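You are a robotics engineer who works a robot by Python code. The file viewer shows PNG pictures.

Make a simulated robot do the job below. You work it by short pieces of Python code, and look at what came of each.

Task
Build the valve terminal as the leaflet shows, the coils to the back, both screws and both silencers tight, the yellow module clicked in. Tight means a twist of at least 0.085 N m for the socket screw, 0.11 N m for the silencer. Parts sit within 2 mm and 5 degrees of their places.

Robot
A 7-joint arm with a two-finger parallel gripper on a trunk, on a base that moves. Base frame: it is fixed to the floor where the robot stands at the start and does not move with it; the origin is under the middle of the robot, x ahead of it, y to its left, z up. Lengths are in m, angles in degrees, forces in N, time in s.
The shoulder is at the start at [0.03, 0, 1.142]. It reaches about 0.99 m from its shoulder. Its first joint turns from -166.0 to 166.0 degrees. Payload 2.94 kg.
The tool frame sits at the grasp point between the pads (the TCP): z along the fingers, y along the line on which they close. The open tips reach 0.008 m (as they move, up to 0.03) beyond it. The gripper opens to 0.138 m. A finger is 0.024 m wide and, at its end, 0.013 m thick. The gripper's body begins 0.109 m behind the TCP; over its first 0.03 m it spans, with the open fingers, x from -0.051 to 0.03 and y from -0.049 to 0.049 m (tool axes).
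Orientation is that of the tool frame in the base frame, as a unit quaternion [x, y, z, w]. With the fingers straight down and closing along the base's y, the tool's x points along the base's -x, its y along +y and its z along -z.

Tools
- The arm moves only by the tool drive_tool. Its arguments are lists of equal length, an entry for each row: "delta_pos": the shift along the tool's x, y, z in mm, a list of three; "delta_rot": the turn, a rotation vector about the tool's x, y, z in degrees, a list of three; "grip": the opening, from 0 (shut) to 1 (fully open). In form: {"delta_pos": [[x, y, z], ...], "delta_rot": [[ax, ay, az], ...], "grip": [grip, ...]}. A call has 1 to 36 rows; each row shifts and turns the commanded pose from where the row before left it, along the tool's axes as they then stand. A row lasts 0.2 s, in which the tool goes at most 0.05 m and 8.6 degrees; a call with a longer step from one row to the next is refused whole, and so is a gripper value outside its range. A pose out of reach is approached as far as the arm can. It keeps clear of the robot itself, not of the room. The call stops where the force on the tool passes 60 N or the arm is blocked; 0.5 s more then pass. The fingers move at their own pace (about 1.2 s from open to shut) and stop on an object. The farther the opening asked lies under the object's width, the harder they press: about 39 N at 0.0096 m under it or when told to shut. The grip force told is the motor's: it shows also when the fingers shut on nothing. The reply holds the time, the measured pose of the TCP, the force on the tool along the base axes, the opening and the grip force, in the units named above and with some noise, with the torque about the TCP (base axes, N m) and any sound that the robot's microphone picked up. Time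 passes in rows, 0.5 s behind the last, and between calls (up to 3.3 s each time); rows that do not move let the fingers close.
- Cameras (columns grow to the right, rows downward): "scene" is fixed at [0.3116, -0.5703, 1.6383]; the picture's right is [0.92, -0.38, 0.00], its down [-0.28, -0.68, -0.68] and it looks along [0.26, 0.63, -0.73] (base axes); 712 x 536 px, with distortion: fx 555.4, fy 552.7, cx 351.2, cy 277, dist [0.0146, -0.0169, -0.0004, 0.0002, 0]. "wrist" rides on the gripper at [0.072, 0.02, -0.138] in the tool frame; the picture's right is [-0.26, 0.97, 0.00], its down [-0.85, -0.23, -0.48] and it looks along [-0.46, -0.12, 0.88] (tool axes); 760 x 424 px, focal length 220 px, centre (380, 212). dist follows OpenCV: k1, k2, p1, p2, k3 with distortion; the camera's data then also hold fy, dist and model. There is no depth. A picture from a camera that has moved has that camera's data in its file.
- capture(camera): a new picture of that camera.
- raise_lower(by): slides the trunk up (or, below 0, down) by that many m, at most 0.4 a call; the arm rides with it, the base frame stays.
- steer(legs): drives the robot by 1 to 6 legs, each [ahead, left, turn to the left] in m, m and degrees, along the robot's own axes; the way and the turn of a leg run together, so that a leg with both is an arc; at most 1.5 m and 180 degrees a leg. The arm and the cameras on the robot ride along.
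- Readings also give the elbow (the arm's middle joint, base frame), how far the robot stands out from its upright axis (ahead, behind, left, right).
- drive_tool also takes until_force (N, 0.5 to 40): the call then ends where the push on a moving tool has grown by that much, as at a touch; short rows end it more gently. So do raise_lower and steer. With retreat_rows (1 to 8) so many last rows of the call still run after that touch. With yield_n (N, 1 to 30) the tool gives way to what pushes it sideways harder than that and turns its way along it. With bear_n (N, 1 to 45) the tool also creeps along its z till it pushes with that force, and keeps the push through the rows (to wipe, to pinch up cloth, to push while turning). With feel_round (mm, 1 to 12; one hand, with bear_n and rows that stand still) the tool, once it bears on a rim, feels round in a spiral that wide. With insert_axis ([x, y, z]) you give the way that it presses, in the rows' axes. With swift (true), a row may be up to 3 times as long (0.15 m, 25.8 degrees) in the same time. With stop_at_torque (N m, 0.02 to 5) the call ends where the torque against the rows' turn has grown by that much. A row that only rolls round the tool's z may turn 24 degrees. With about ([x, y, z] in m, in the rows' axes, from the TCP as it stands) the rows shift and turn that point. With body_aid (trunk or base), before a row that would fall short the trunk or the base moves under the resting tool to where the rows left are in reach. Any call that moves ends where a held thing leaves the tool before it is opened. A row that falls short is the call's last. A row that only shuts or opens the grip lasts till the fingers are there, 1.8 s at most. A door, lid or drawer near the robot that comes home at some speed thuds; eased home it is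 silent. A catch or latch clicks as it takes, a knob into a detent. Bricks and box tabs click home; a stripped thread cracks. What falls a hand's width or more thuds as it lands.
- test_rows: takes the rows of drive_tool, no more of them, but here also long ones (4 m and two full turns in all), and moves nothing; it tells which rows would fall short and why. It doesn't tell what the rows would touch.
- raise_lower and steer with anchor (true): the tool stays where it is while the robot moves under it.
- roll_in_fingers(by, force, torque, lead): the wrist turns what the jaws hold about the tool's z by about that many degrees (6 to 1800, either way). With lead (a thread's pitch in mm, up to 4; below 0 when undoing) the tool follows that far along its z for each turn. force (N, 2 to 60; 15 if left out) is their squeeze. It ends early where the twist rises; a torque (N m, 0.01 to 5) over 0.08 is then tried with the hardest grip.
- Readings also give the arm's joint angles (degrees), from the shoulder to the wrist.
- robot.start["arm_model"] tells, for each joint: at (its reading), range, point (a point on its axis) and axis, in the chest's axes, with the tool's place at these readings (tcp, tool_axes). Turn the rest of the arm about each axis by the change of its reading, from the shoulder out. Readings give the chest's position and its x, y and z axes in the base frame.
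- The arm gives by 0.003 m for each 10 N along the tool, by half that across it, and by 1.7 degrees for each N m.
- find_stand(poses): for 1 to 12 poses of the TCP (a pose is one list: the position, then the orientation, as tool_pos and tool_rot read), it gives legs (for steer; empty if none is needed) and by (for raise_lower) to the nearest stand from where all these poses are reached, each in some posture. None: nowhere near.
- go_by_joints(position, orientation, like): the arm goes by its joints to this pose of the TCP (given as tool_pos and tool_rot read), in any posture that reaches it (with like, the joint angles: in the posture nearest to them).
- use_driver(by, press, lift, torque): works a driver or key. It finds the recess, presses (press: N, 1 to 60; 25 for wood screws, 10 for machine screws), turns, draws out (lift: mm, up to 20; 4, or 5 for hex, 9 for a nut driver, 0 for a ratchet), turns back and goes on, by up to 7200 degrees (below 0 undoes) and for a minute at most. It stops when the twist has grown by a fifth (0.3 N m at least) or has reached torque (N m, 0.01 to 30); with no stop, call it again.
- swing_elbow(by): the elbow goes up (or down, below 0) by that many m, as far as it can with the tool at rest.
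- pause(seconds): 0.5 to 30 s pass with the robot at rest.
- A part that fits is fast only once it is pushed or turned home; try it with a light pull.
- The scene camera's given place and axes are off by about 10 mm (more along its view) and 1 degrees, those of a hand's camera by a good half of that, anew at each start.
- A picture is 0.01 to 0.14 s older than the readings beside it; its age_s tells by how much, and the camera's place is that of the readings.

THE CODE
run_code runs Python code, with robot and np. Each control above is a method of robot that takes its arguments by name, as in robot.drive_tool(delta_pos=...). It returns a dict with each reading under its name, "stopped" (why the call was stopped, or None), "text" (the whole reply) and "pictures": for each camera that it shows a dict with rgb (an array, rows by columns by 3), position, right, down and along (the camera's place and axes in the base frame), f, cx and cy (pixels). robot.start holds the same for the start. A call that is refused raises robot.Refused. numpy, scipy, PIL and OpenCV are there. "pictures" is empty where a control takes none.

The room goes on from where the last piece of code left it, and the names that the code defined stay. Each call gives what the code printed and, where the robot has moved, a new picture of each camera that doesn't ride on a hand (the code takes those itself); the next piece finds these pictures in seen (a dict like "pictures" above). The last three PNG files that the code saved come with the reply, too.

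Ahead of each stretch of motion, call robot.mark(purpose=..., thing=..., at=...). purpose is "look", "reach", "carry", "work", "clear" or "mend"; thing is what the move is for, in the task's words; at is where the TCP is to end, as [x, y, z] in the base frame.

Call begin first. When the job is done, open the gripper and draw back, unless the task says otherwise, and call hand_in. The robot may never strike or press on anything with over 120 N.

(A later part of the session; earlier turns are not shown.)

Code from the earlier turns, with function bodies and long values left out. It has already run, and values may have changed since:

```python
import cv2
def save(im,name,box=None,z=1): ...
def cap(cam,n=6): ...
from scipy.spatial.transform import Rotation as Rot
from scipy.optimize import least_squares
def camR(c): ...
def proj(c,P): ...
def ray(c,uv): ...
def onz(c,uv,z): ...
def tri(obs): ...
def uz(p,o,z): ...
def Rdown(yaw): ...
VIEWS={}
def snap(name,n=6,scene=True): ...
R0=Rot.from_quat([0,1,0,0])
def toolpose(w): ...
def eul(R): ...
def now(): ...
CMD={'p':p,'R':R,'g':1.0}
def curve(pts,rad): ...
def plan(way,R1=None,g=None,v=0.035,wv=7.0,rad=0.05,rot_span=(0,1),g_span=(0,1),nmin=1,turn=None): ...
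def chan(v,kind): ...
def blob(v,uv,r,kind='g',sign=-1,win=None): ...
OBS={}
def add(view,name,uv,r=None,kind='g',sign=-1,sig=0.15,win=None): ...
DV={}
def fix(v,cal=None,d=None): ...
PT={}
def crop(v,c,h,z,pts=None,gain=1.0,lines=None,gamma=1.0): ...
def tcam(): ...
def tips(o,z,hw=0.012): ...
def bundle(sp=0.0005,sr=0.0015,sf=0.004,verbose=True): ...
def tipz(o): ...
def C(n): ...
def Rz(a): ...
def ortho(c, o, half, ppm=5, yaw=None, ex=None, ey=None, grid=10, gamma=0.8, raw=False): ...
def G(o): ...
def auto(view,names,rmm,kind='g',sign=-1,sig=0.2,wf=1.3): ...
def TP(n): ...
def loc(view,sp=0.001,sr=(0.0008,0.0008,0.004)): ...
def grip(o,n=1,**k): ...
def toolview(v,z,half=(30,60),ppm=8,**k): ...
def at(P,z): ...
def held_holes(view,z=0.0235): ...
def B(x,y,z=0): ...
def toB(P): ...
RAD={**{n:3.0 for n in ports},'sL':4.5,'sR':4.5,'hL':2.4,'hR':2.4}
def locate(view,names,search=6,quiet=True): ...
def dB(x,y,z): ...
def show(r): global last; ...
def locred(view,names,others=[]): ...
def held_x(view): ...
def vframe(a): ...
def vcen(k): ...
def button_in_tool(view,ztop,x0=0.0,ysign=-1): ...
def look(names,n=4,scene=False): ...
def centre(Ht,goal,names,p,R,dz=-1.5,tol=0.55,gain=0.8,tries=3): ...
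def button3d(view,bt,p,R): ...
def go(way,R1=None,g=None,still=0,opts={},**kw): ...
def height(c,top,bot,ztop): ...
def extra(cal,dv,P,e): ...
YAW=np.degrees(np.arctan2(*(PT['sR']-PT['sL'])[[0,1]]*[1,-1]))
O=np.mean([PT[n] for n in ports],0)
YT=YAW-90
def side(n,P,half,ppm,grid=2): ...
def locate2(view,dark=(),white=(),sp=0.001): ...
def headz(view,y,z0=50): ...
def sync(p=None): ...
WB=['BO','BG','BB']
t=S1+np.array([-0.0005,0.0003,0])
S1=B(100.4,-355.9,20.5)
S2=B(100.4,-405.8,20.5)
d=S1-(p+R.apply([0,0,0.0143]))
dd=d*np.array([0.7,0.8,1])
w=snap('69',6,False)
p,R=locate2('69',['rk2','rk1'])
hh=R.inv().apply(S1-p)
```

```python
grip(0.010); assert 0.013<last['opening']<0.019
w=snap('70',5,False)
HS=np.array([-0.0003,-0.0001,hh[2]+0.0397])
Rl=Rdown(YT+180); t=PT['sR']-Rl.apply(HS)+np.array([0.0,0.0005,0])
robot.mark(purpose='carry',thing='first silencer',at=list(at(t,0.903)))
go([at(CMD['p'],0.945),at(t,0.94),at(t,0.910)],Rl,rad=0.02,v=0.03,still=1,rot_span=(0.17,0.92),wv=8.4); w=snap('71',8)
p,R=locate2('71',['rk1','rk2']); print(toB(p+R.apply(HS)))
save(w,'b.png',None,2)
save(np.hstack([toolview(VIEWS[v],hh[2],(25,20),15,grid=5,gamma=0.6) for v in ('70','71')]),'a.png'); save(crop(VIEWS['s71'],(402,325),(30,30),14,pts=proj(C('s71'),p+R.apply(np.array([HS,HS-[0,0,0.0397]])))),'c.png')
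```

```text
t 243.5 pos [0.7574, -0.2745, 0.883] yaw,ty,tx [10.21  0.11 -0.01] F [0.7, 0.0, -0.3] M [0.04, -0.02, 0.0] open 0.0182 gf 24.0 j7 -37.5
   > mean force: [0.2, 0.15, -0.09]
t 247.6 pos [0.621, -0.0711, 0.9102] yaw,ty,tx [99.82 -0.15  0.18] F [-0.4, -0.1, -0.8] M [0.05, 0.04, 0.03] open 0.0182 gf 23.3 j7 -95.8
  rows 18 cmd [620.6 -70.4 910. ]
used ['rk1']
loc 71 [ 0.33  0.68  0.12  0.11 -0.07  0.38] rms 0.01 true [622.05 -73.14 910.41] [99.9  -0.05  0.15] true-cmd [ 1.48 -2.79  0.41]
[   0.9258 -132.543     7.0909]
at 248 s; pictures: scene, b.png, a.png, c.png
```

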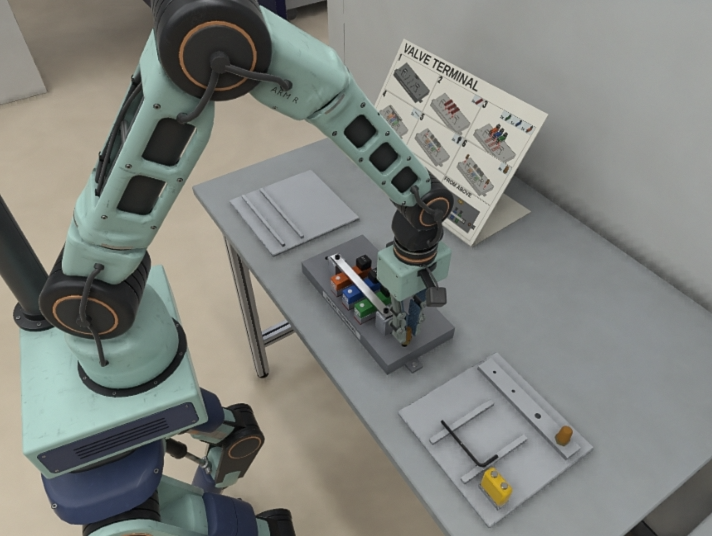

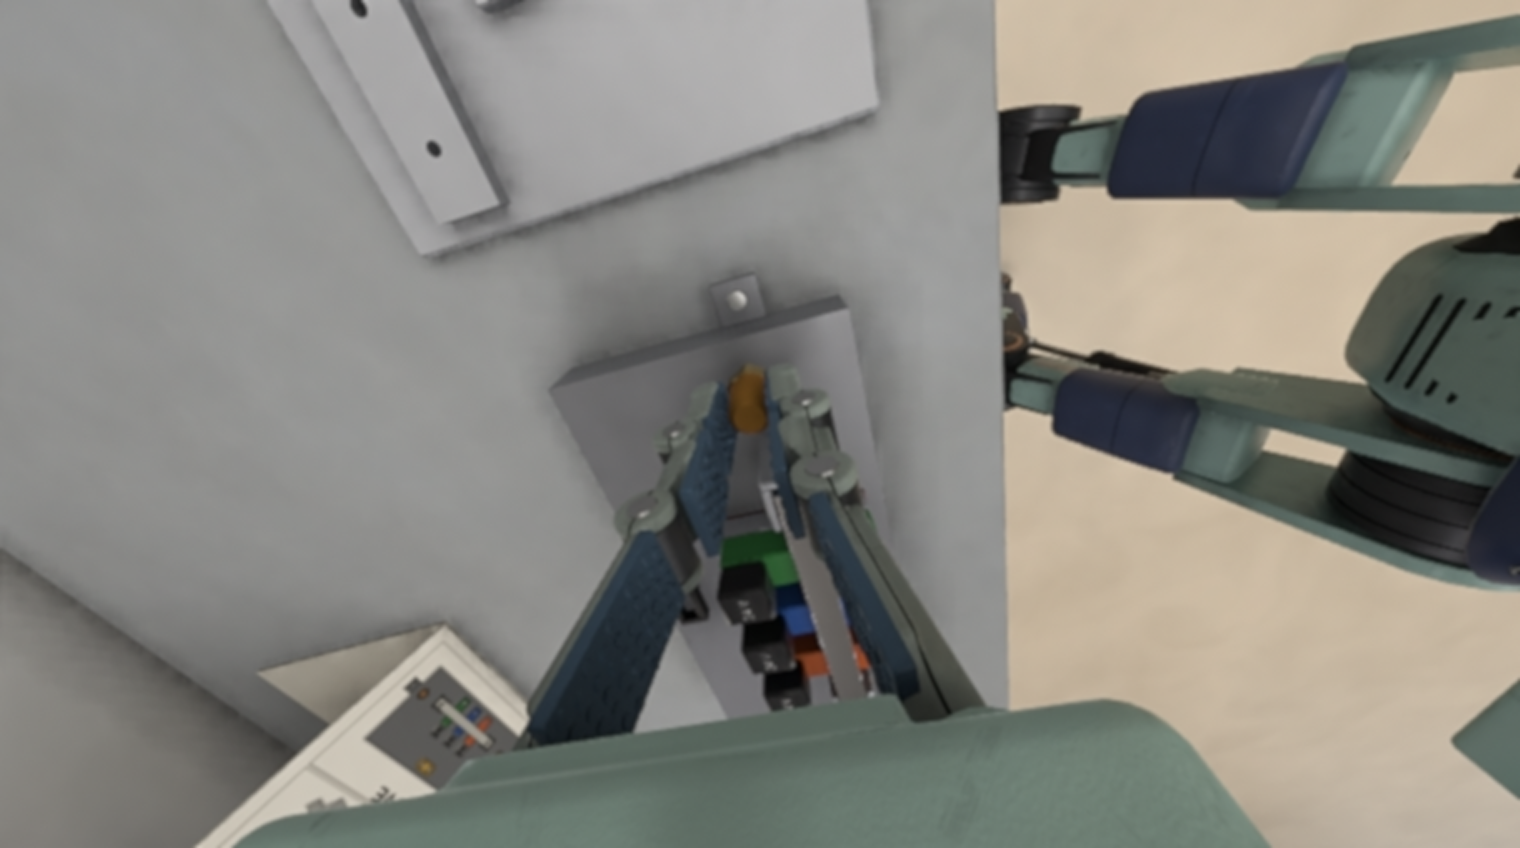

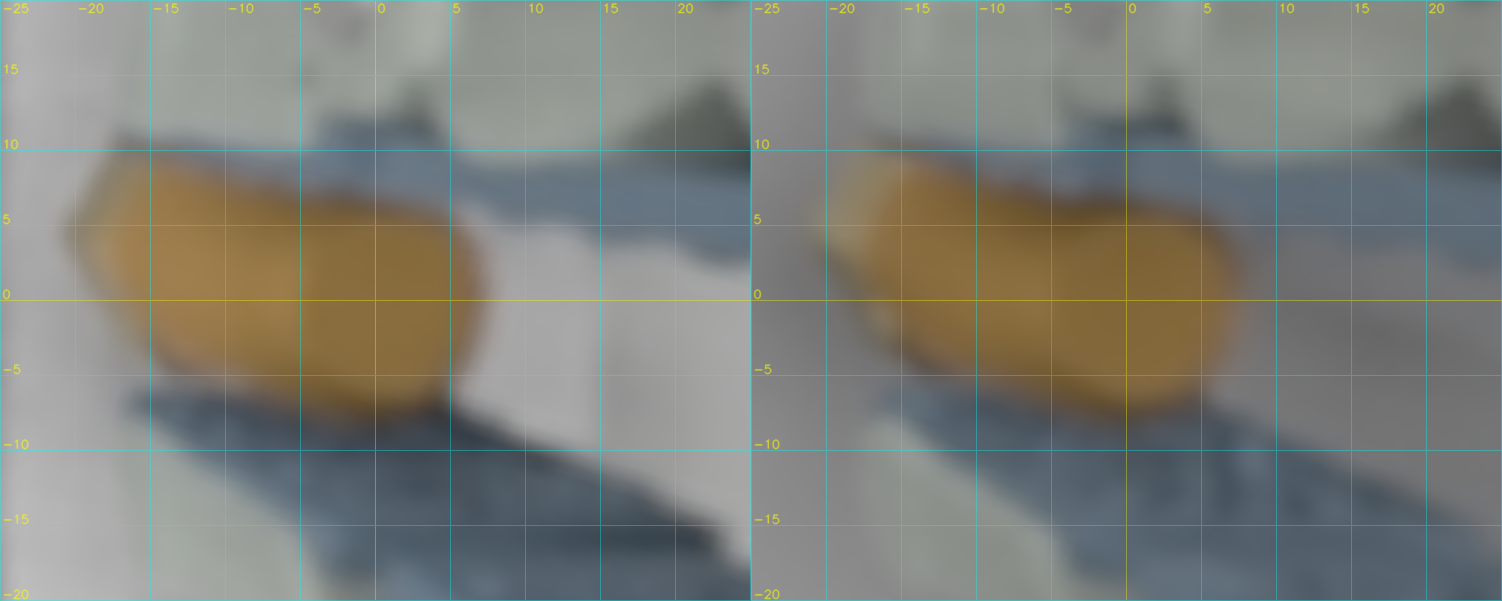

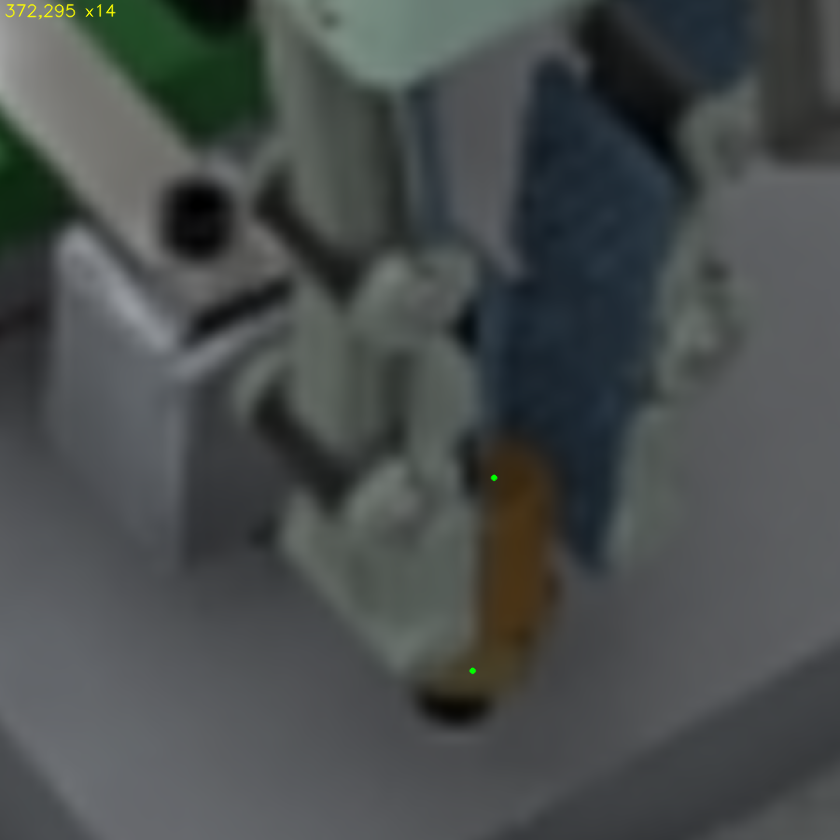

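```python
def edge(c,P,nrm,L=10,W=5,pol=0):
    nrm=np.array(nrm)/np.linalg.norm(nrm); al=np.cross([0,0,1],nrm)
    im,A,Bq=ortho(c,P,(W,L),10,ex=nrm,ey=al,raw=True); pr=((im.mean(2).clip(0,255)/255)**2.2).mean(0); g=np.gradient(cv2.GaussianBlur(pr[None],(0,0),3)[0])
    g=np.abs(g) if pol==0 else pol*g; g[:5]=0; g[-5:]=0; i=np.argmax(g); lo,hi=i,i
    while lo>0 and g[lo-1]>0.6*g[i]: lo-=1
    while hi<len(g)-1 and g[hi+1]>0.6*g[i]: hi+=1
    wt=g[lo:hi+1]-0.6*g[i]; return (A[0,lo:hi+1]*wt).sum()/wt.sum(), g[i]/pr.mean()*10
EDG={'R':[((-30,-150),(0,-1)),((35,-150),(0,-1)),((75,-150),(0,-1)),((-50,-135),(-1,0)),((-50,-110),(-1,0)),((95,-135),(1,0)),((95,-100),(1,0))]}
EDG['L']=[((x,-y),(a,-b)) for (x,y),(a,b) in EDG['R']]
locate2('57',['sR','rk1']); locate2('50',['sR'],['BG'])
for v in ['46','50','57','71']: print(v,[tuple(np.round(edge(C(v),B(*q),dB(*n,0)),2).tolist()) for q,n in EDG['R']])
for v in ['6','9','23','34']: print(v,[tuple(np.round(edge(C(v),B(*q),dB(*n,0)),2).tolist()) for q,n in EDG['L']])
save(np.hstack([ortho(C(v),B(20,-130),(55,85),5) for v in ('57','71')]),'a.png')
```

```text
used ['sR', 'rk1']
loc 57 [-0.3   0.61  2.76  0.02 -0.07 -2.75] rms 0.06 true [606.   -23.07 940.74] [99.95  0.15 -0.08] true-cmd [-14.56  47.28  30.74]
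used ['sR', 'BG']
loc 50 [-0.99 -0.01  0.14 -0.07  0.39 -4.17] rms 0.11 true [595.64  34.59 927.71] [99.53 -0.05 -0.11] true-cmd [-24.92 104.94  17.71]
code70:8: RuntimeWarning: invalid value encountered in scalar divide
  wt=g[lo:hi+1]-0.6*g[i]; return (A[0,lo:hi+1]*wt).sum()/wt.sum(), g[i]/pr.mean()*10
46 [(nan, nan), (-0.54, 0.5), (-0.01, 0.19), (-0.34, 0.68), (-0.28, 0.51), (4.33, 0.23), (4.35, 0.12)]
50 [(-0.01, 0.5), (-0.35, 0.07), (-0.02, 0.14), (-0.46, 0.45), (-0.42, 0.45), (4.33, 0.15), (4.33, 0.14)]
57 [(0.2, 0.47), (0.15, 0.16), (-0.02, 0.07), (0.04, 0.33), (0.07, 0.29), (4.4, 0.05), (4.4, 0.04)]
71 [(1.0, 0.42), (1.02, 0.22), (1.04, 0.23), (-0.87, 0.21), (-0.76, 0.16), (4.34, 0.12), (4.33, 0.11)]
6 [(-0.12, 0.47), (-0.03, 0.28), (3.28, 0.18), (-0.33, 0.2), (-0.23, 0.31), (3.7, 0.06), (4.14, 0.12)]
9 [(-0.18, 0.54), (-0.11, 0.27), (-2.09, 0.64), (-0.39, 0.21), (-0.33, 0.33), (3.74, 0.07), (3.82, 0.06)]
23 [(-0.11, 0.48), (-0.04, 0.23), (2.59, 0.2), (-0.34, 0.2), (-0.25, 0.32), (3.61, 0.07), (3.83, 0.08)]
34 [(-0.22, 0.46), (-0.15, 0.25), (-1.18, 0.52), (-0.39, 0.2), (-0.32, 0.32), (3.82, 0.09), (3.91, 0.1)]
at 248 s; pictures: a.png
```

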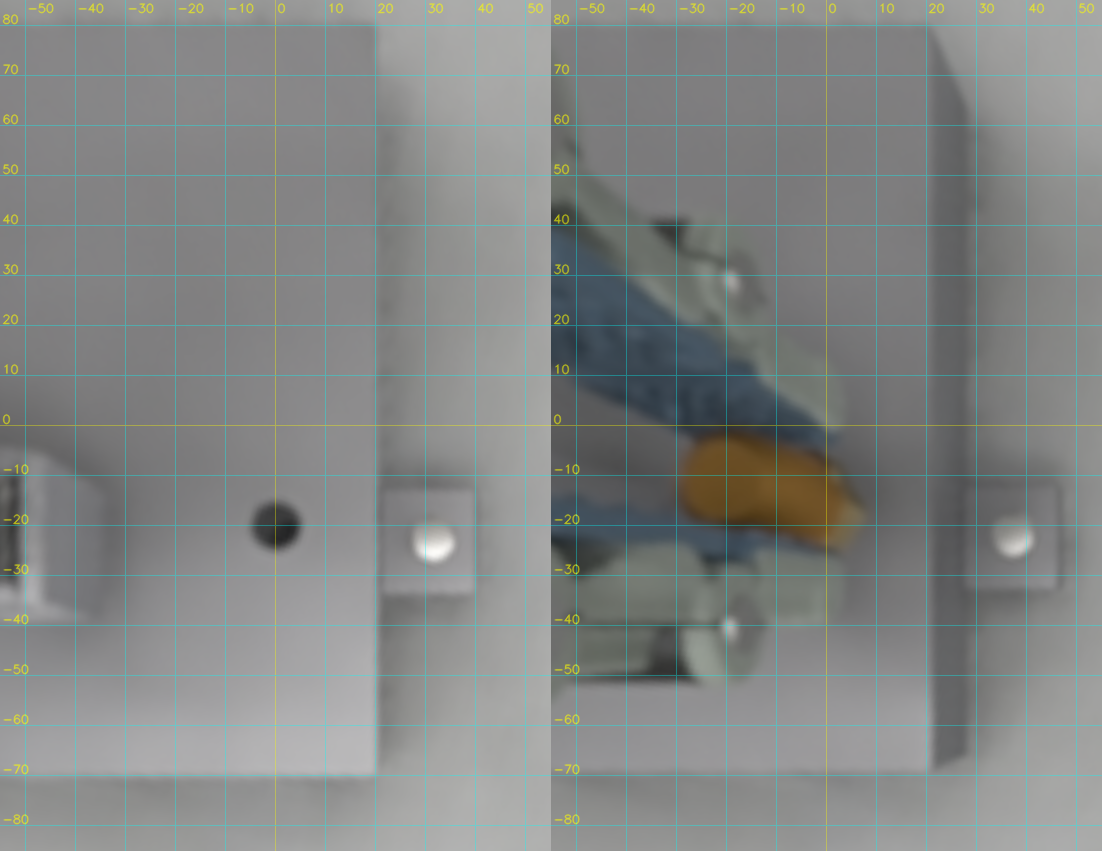

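```python
for v,s in [('46',-1),('50',-1),('57',-1),('6',1),('23',1),('34',1)]: print(v,[np.round(edge(C(v),B(100,s*y),dB(1,0,0),W=3.5),2) for y in (135,100)])
EDG={'R':[((-32,-150),(0,-1)),((40,-150),(0,-1)),((80,-150),(0,-1)),((-49.75,-137),(-1,0)),((-49.75,-115),(-1,0)),((100,-137),(1,0)),((100,-105),(1,0))]}
EDG['L']=[((x,-y),(a,-b)) for (x,y),(a,b) in EDG['R']]
def locedge(view,side_,dark=()):
    import io,contextlib
    DV.pop(view,None)
    if dark:
        with contextlib.redirect_stdout(io.StringIO()): locate2(view,dark)
    ks=[n for v,n in OBS if v==view]
    for it in range(2):
        c=C(view); E=[]
        for q,n in EDG[side_]:
            nn=dB(*n,0)*1000; d,st=edge(c,B(*q),nn,W=4.0 if it==0 else 3); E.append((proj(c,B(*q)+nn*d/1000)[0],B(*q),nn))
        def f(d):
            cc=fix(VIEWS[view],None,d)
            return np.r_[[(onz(cc,u,P[2])-P)@nn/0.0002 for u,P,nn in E],np.ravel([(proj(cc,PT[n])[0]-OBS[view,n][0])/0.4 for n in ks]),d[:3]/0.0012,d[3:]/np.array([.0009,.0009,.003])]
        s=least_squares(f,np.zeros(6),x_scale=0.001,loss='soft_l1',f_scale=1.5); DV[view]=s.x
    p,R=TP(view); print('edges',view,(s.x*1000).round(2),s.fun[:-6].round(1),'true-cmd',((p-CMD['p'])*1000).round(2),eul(R).round(2)); return p,R
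p,R=locedge('71','R',['rk1']); print(toB(p+R.apply(HS))-toB(PT['sR']))
```

```text
46 [array([-0.18,  0.23]), array([-0.03,  0.15])]
50 [array([-0.01,  0.17]), array([-0.02,  0.15])]
57 [array([0.71, 0.12]), array([0.89, 0.11])]
6 [array([0.18, 0.16]), array([-0.82,  0.12])]
23 [array([0.17, 0.13]), array([-1.17,  0.08])]
34 [array([-1.18,  0.1 ]), array([-1.09,  0.11])]
edges 71 [-0.44  1.41  0.7  -0.27 -0.04  0.04] [ 0.4  0.6  0.6  0.3  0.4  0.3  1.1 -1.9 -1.7] true-cmd [ 0.74 -2.11  0.97] [99.88 -0.04  0.13]
[ 0.5108 -1.6065  7.6762]
at 248 s; pictures: none, as the robot has not moved
```

```python
go(CMD['p']+dB(-0.3,1.0,-3),v=0.004,still=1); w=snap('72',6,False)
p,R=locedge('72','R',['rk1']); e=toB(p+R.apply(HS))-toB(PT['sR']); print(e)
if np.hypot(*e[:2])<1.1:
    c=dB(-0.6*e[0],-0.6*e[1],0)
    go([CMD['p']+c+dB(0,0,-1),CMD['p']+c+dB(0,0,-10)],v=0.002,rad=0.0005,opts=dict(until_force=3)); w=snap('73',6)
    p,R=locedge('73','R',['rk1']); print(toB(p+R.apply(HS))-toB(PT['sR']))
    save(np.hstack([toolview(VIEWS[v],hh[2],(25,20),15,grid=5,gamma=0.6) for v in ('71','73')]),'a.png'); save(crop(VIEWS['s73'],(402,325),(30,30),14),'c.png')
```

```text
t 248.1 pos [0.6212, -0.0726, 0.9064] yaw,ty,tx [99.82 -0.15  0.18] F [0.1, -0.4, -1.0] M [0.02, 0.03, 0.03] open 0.0182 gf 23.6 j7 -95.7
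  rows 2 cmd [620.1 -69.4 907. ]
edges 72 [-0.09  1.09  1.35 -0.28 -0.09 -1.11] [ 0.6  0.4  0.5  0.3  0.5  0.4  0.9 -2.2 -1.7] true-cmd [ 1.21 -3.2   1.03] [99.82 -0.16  0.2 ]
[ 0.6075 -1.7061  4.7409]
at 248 s; pictures: scene
```

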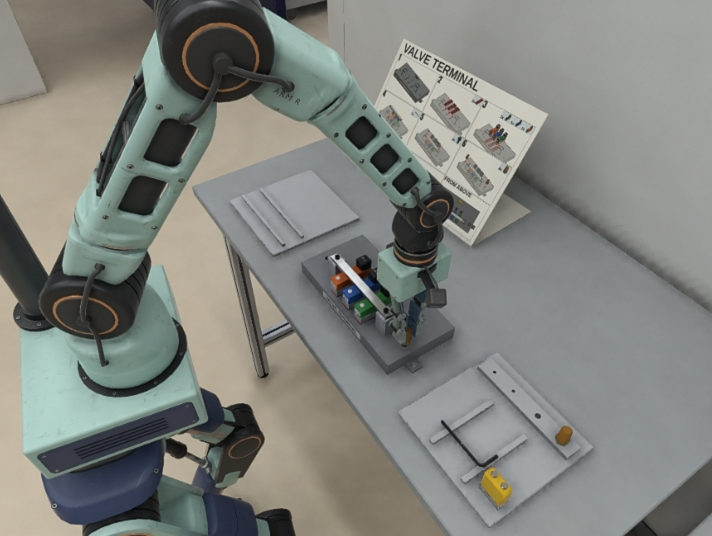

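```python
go(CMD['p']+dB(-0.4,0.8,-1.2),v=0.004,still=1); w=snap('72b',6,False)
p,R=locedge('72b','R',['rk1']); e=toB(p+R.apply(HS))-toB(PT['sR']); print(e)
if np.hypot(*e[:2])<1.0:
    c=dB(-0.5*e[0],-0.5*e[1],0)
    go([CMD['p']+c+dB(0,0,-1),CMD['p']+c+dB(0,0,-9)],v=0.002,rad=0.0005,opts=dict(until_force=3)); w=snap('73',6)
    p,R=locedge('73','R',['rk1']); print(toB(p+R.apply(HS))-toB(PT['sR']))
    save(np.hstack([toolview(VIEWS[v],hh[2],(25,20),15,grid=5,gamma=0.6) for v in ('71','73')]),'a.png'); save(crop(VIEWS['s73'],(402,325),(30,30),14),'c.png')
```

```text
t 248.5 pos [0.6182, -0.0716, 0.9058] yaw,ty,tx [99.82 -0.24  0.1 ] F [0.7, 0.1, -0.1] M [-0.01, 0.03, 0.0] open 0.0182 gf 23.4 j7 -95.3
  rows 2 cmd [619.6 -68.7 905.8]
edges 72b [-1.46 -0.78  0.37 -0.51  0.04 -0.54] [ 0.3  0.4  0.5  0.1  0.5  0.5  0.8 -1.8 -1.7] true-cmd [ 0.43 -1.95  0.86] [99.82 -0.14  0.13]
[-0.3813  0.3965  3.3672]
t 250.3 pos [0.6211, -0.0716, 0.8986] yaw,ty,tx [100.39  -0.15   0.18] F [0.1, -0.9, -0.6] M [-0.03, 0.0, 0.01] open 0.0182 gf 23.4 j7 -95.3
   > stopped in row 6: the force on the tool changed by as much as was asked; the commanded pose now lies on the row's line, as far along as the tool got
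  rows 6 cmd [619.8 -68.9 899.3]
edges 73 [ 0.23  1.27  1.16 -0.29 -0.15 -0.06] [ 0.3  0.5  0.6  0.   0.8  0.2  1.1 -1.7 -1.3] true-cmd [ 0.87 -2.34  0.08] [100.32  -0.15   0.06]
[ 0.1753 -0.3276 -3.9269]
at 250 s; pictures: scene, a.png, c.png
```

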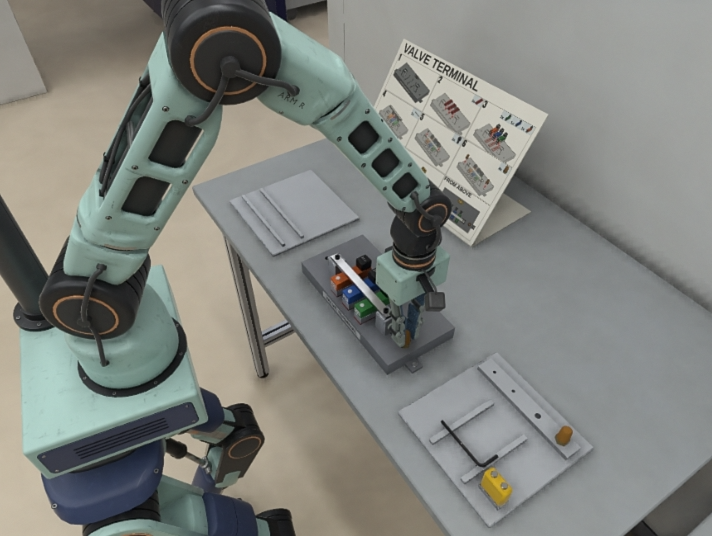

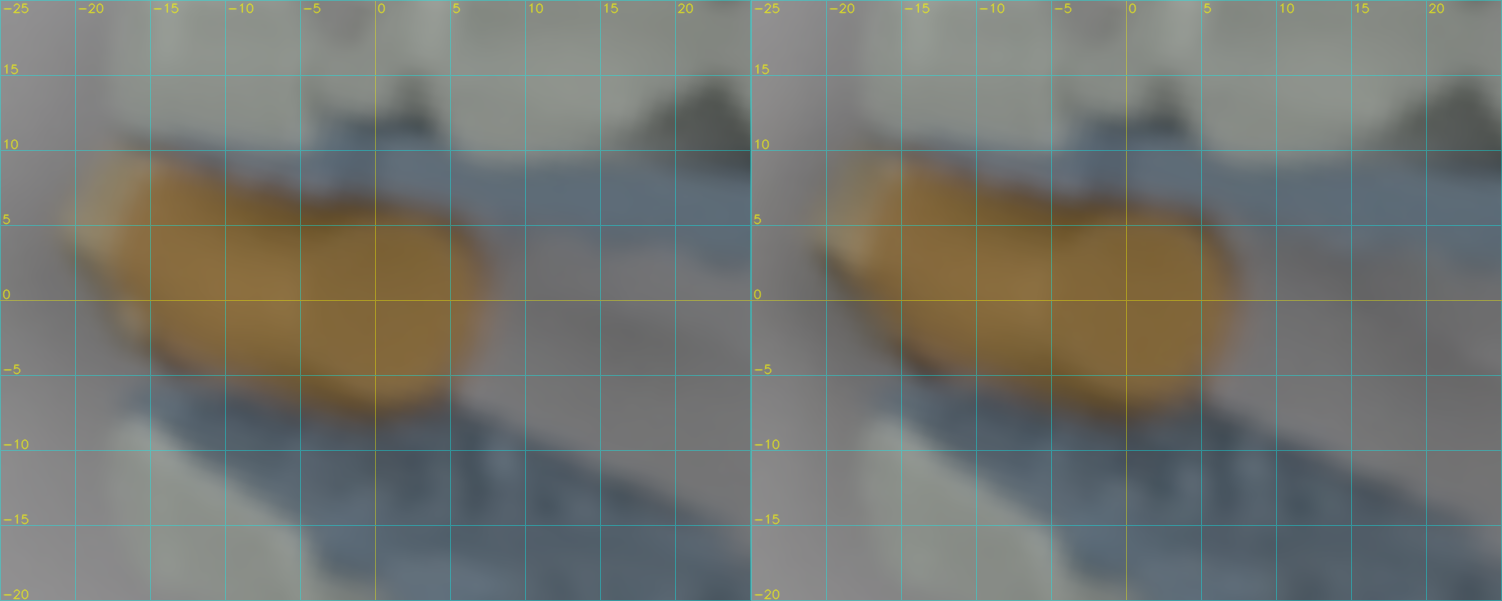

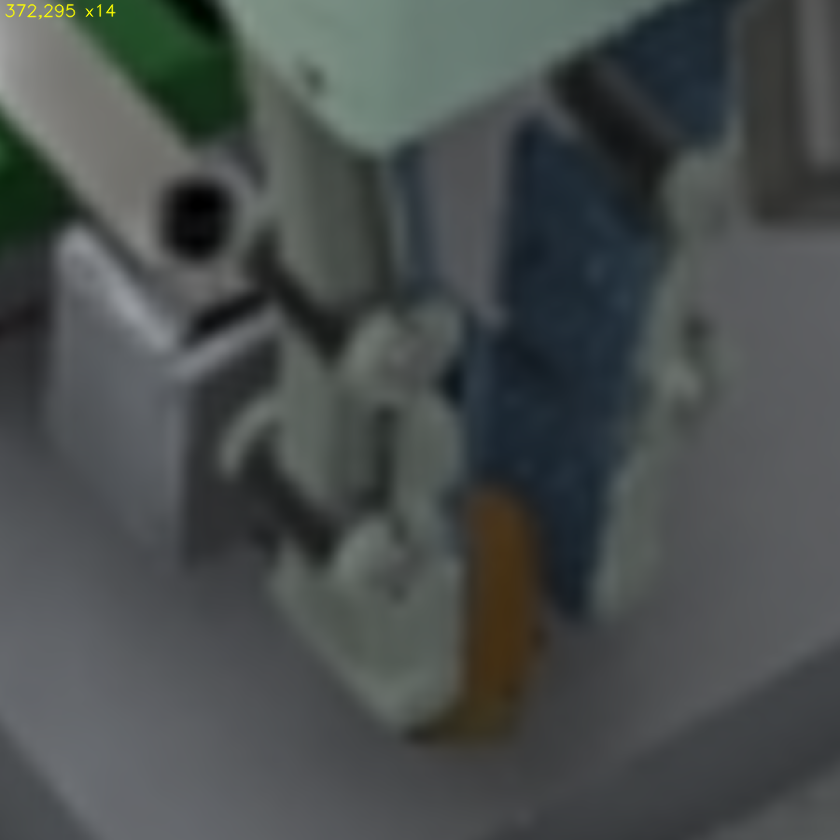

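```python
robot.mark(purpose='work',thing='first silencer',at=list(CMD['p']-[0,0,0.004]))
r=robot.roll_in_fingers(by=540,force=12,lead=0.95); show(r)
w=snap('74',8); p,R=locate2('74',['rk1','rk2'],WB); print(toB(p),eul(R))
save(w,'b.png',None,2); save(np.hstack([side(n,PT['sR']+[0,0,0.02],(15,32),12,5) for n in ('74','s73','s74')]),'a.png'); save(crop(VIEWS['s74'],(402,325),(30,30),14),'c.png')
```

```text
t 268.4 pos [0.6208, -0.0705, 0.8971] yaw,ty,tx [-80.51  -0.31   0.19] F [-0.5, 0.5, -0.2] M [0.04, -0.03, 0.0] open 0.0263 gf 0.0 j7 54.7
   > mean force: [0.39, -0.12, 0.01]
   > fingers rolled: 540.0
   > strokes: 4
used ['rk1', 'rk2']
loc 74 [ 0.43 -0.88  0.93 -0.18 -0.13 -0.63] rms 0.07 true [620.48 -70.31 897.6 ] [-80.53  -0.42   0.22] true-cmd [ 0.69 -1.45 -1.69]
[  -0.2932 -129.9143   48.9303] [-80.5265  -0.4216   0.219 ]
at 268 s; pictures: scene, b.png, a.png, c.png
```

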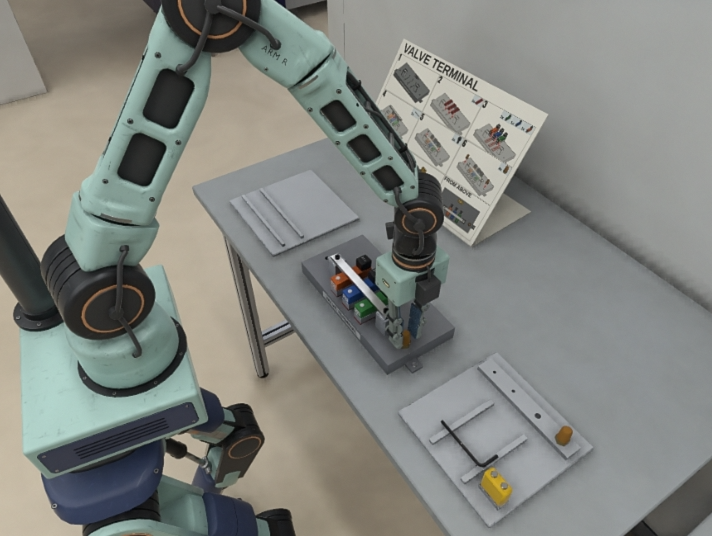

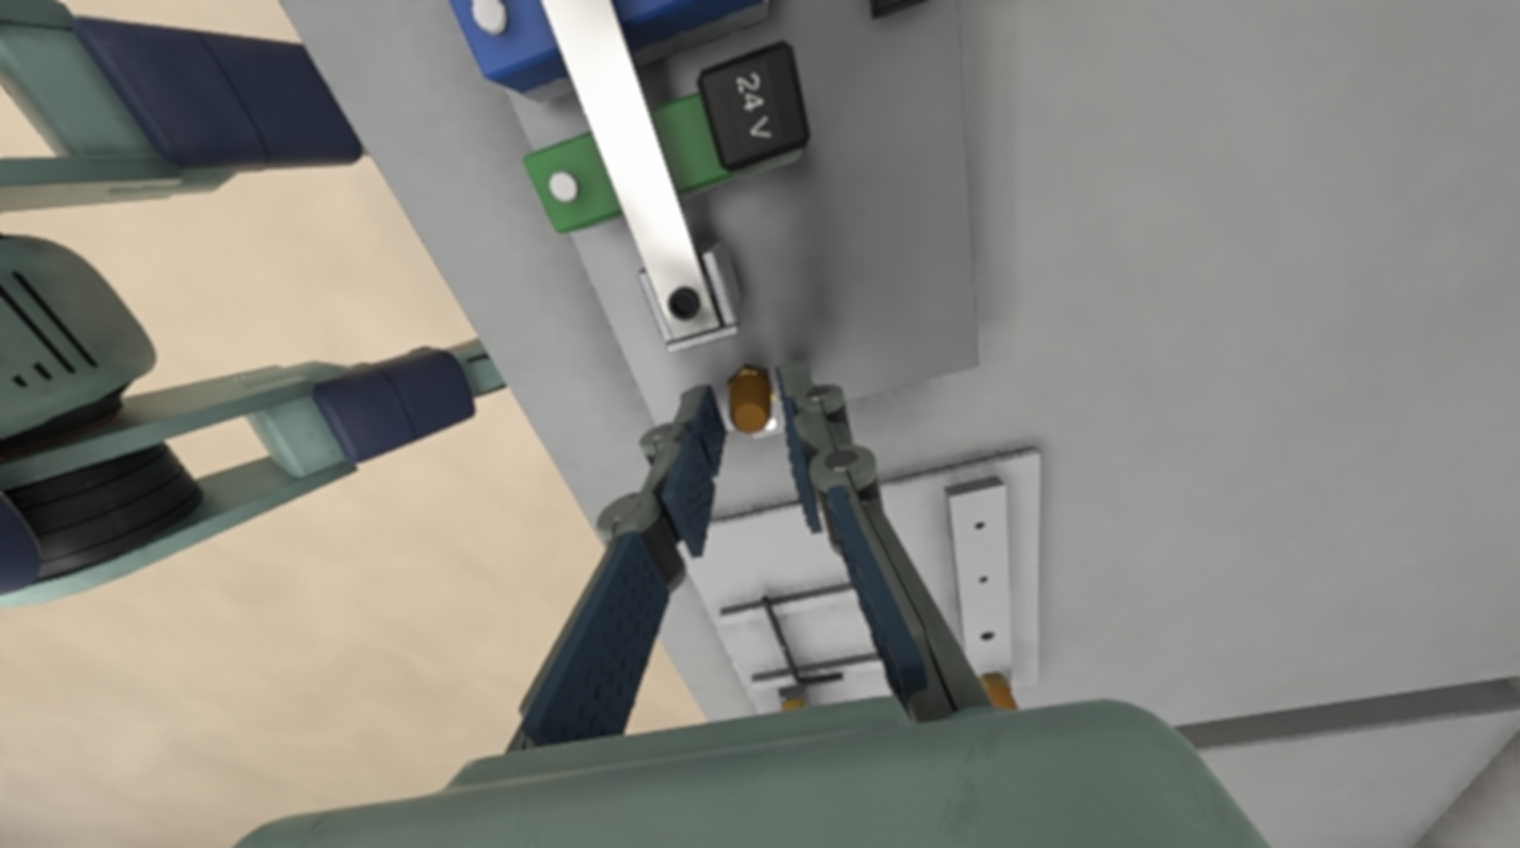

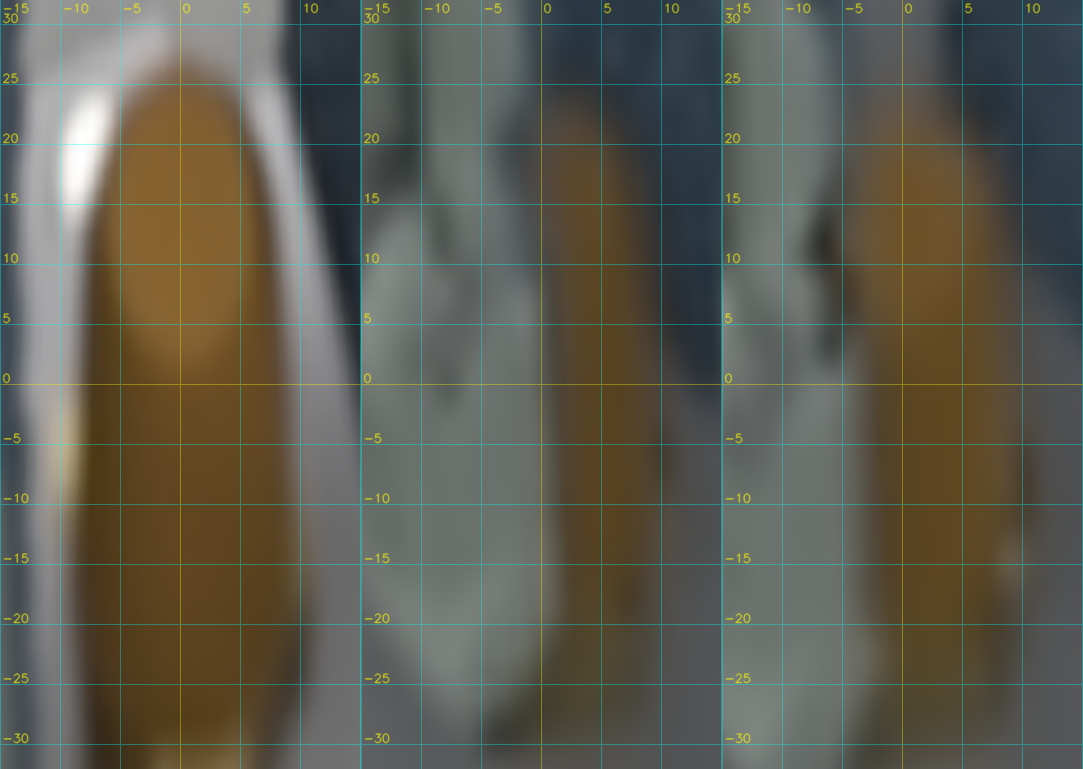

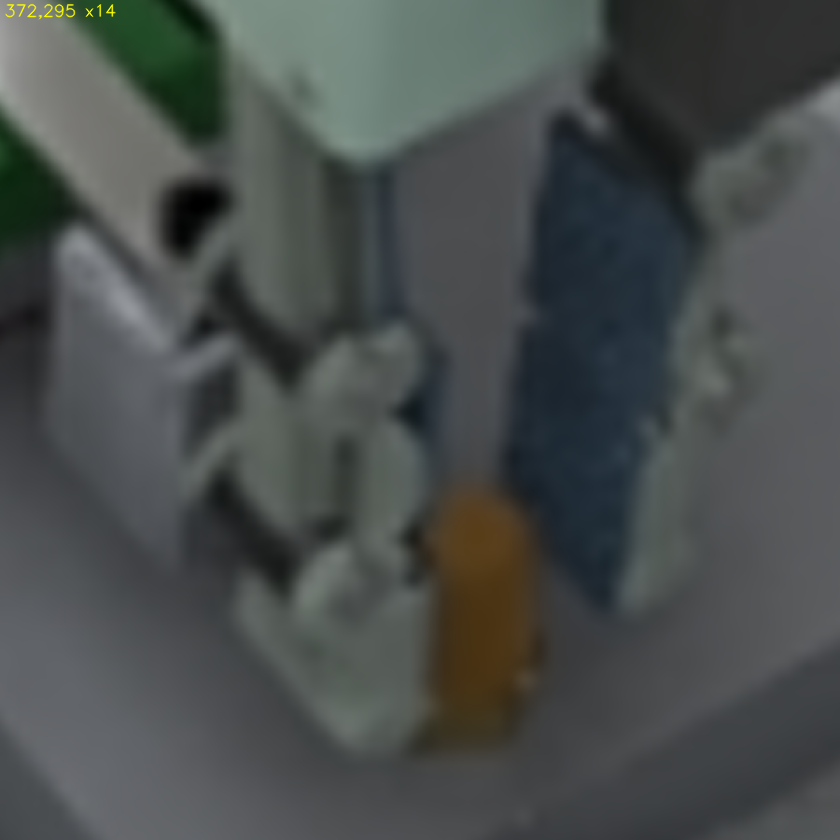

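```python
r=robot.roll_in_fingers(by=1500,force=15,lead=0.95,torque=0.19); show(r)
w=snap('75',8); p,R=locate2('75',['rk1','rk2']); print(toB(p),eul(R))
save(w,'b.png',None,2); save(np.hstack([side(n,PT['sR']+[0,0,0.02],(15,32),12,5) for n in ('75','s74','s75')]),'a.png'); save(crop(VIEWS['s75'],(402,325),(30,30),14),'c.png')
```

```text
t 300.0 pos [0.6192, -0.0716, 0.8931] yaw,ty,tx [-2.17 -0.47  0.56] F [0.1, -0.6, 0.0] M [0.01, -0.01, 0.0] open 0.0269 gf 0.0 j7 -7.9
   > mean force: [-0.21, 0.08, 0.2]
   > fingers rolled: 519.0
   > strokes: 7
   > stopped: the twist at the wrist rose to the torque asked for
used []
Traceback (most recent call last):
  File "code58", line 17, in locate2
    return loc(view,sp=sp,sr=(.0009,.0009,.002))
  File "code13", line 5, in loc
    s=least_squares(f,np.zeros(6),x_scale=0.001,loss='soft_l1',f_scale=2); DV[view]=s.x
  File "code13", line 4, in <lambda>
    f=lambda d:np.r_[((proj(fix(VIEWS[view],None,d),P)-U)/sg[:,None]).ravel(),d[:3]/sp,d[3:]/np.array(sr)]
                       ~~~~^^^^^^^^^^^^^^^^^^^^^^^^^^^
  File "code3", line 7, in proj
    P=np.atleast_2d(P); q=(P-c['position'])@camR(c)
                           ~^~~~~~~~~~~~~~
ValueError: operands could not be broadcast together with shapes (1,0) (3,)
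at 300 s; pictures: scene
```

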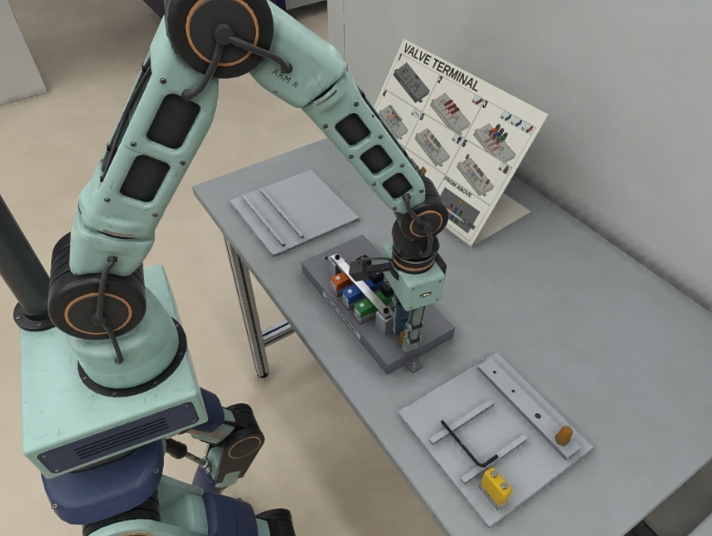

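```python
w=VIEWS['75']; p,R=locate2('75',[],WB); print(toB(p),eul(R))
save(w,'b.png',None,2); save(np.hstack([side(n,PT['sR']+[0,0,0.02],(15,36),12,5) for n in ('75','s74','s75')]),'a.png'); save(crop(VIEWS['s75'],(402,325),(30,30),14),'c.png')
```

```text
used ['BO', 'BG', 'BB']
loc 75 [ 0.49 -1.2  -0.27 -0.17 -0.06 -1.9 ] rms 0.13 true [619.91 -71.17 894.42] [-2.33 -0.5   0.6 ] true-cmd [ 0.13 -2.3  -4.87]
[  -0.9961 -130.6569   45.7547] [-2.3332 -0.4984  0.5957]
at 300 s; pictures: b.png, a.png, c.png
```

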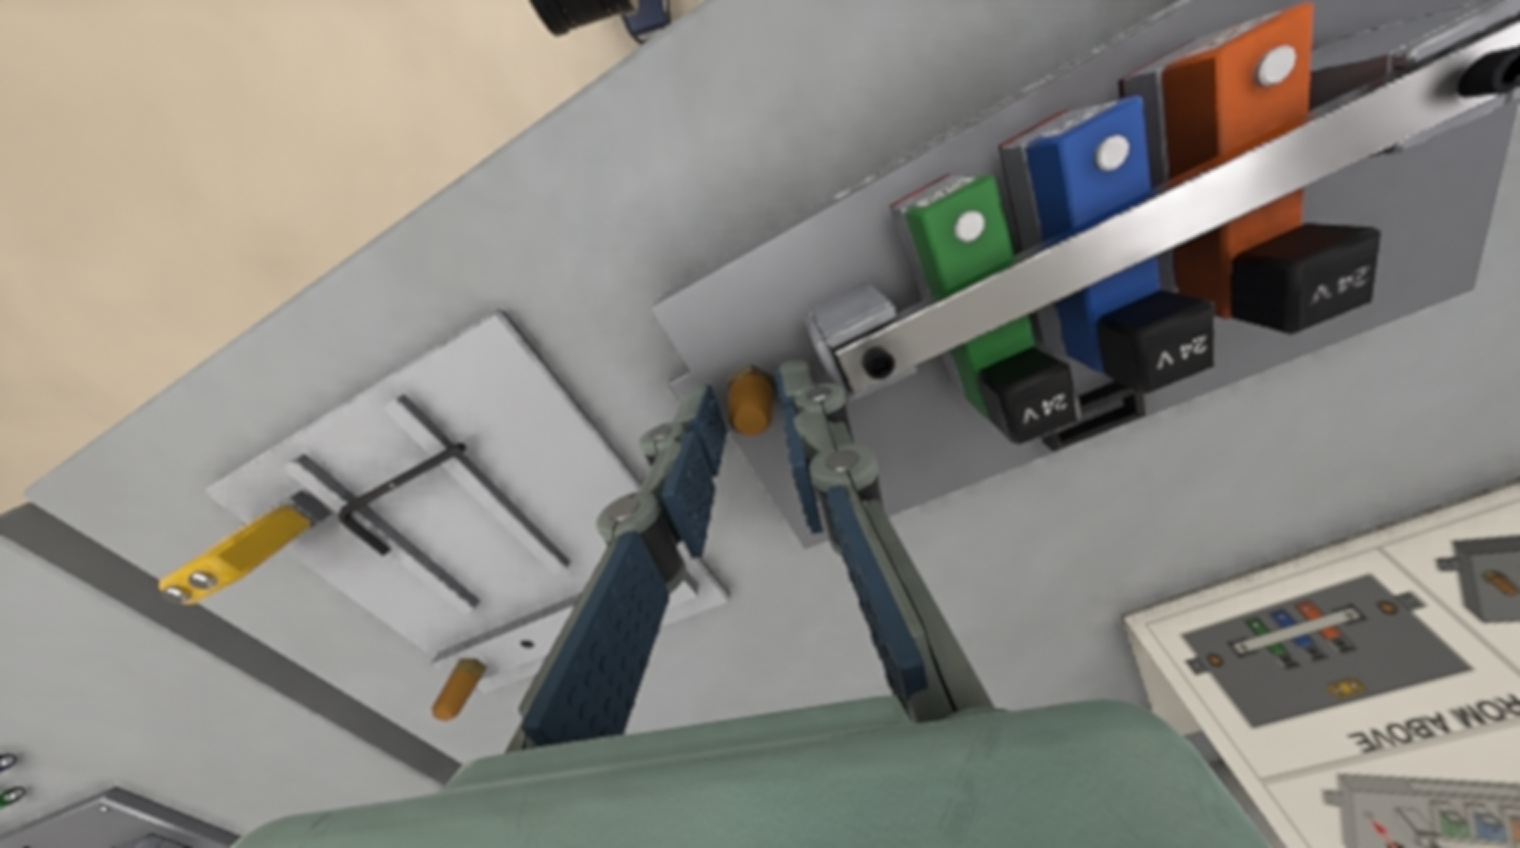

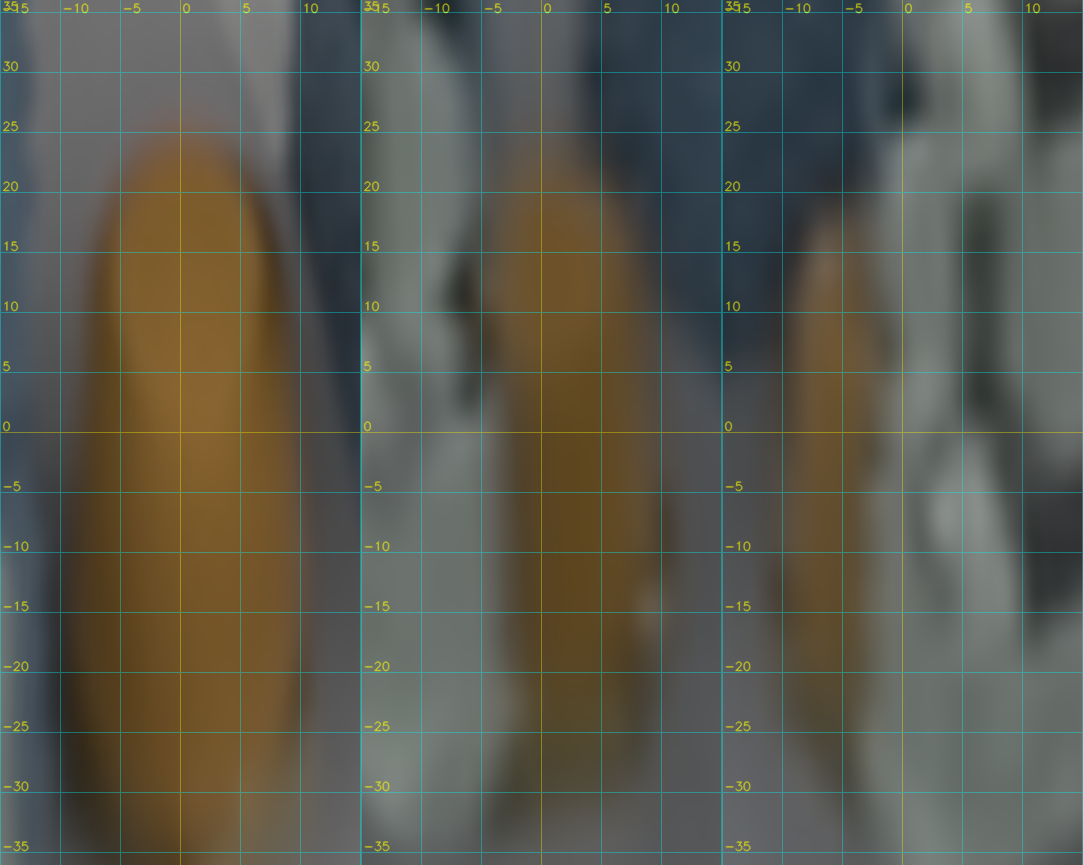

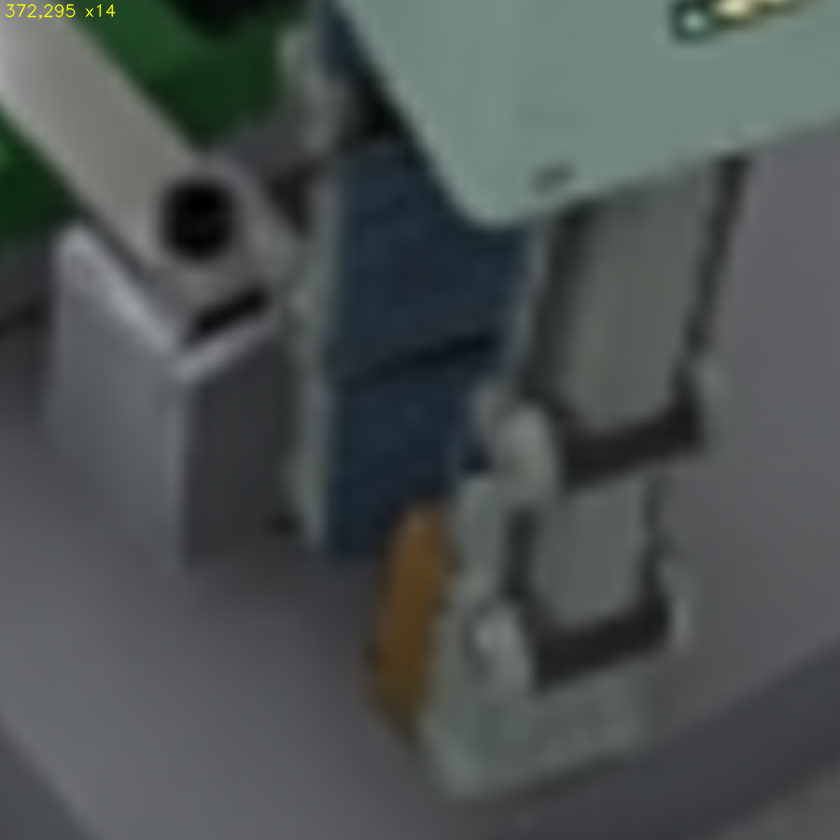

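```python
sync(p)
PT['rk3']=B(100.4,-355.8,-11.8); RAD['rk3']=5
robot.mark(purpose='reach',thing='second silencer',at=list(at(S2,0.8845)))
t=S2+np.array([-0.0006,0.0003,0])
go([at(CMD['p'],0.935),at(t,0.93),at(t,0.906)],Rdown(YAW),g=G(0.027),rad=0.015,v=0.03,still=1,rot_span=(0.2,0.88)); w=snap('76',8)
p,R=locate2('76',['rk2','rk1']); print(R.inv().apply(S2-p)*1000)
u=blob(w,proj(C('76'),PT['rk3'])[0],5); PT['rk3']=onz(C('76'),u,O[2]-0.0118); print(toB(PT['rk3']))
save(w,'a.png',None,2); save(np.hstack([side('s76',PT['sR']+[0,0,0.02],(15,36),12,5),side('s75',at(S2,O[2]-0.0118+0.02),(15,36),12,5)]),'c.png')
save(ortho(C('76'),S2,(15,15),16,grid=5),'b.png')
```

```text
t 303.4 pos [0.7686, -0.3228, 0.9046] yaw,ty,tx [10.1  -0.1   0.12] F [0.5, -0.2, 0.0] M [-0.01, -0.01, -0.03] open 0.0269 gf 0.0 j7 -38.9
  rows 16 cmd [ 767.4 -324.   906. ]
used ['rk2', 'rk1']
loc 76 [ 0.85  0.09  0.27  0.08 -0.13 -0.94] rms 0.05 true [ 769.28 -323.39  904.56] [10.   -0.17  0.21] true-cmd [ 1.89  0.57 -1.44]
[ 1.5427 -0.7422 35.3899]
[ 100.1643 -355.7091  -11.8   ]
at 303 s; pictures: scene, a.png, c.png, b.png
```

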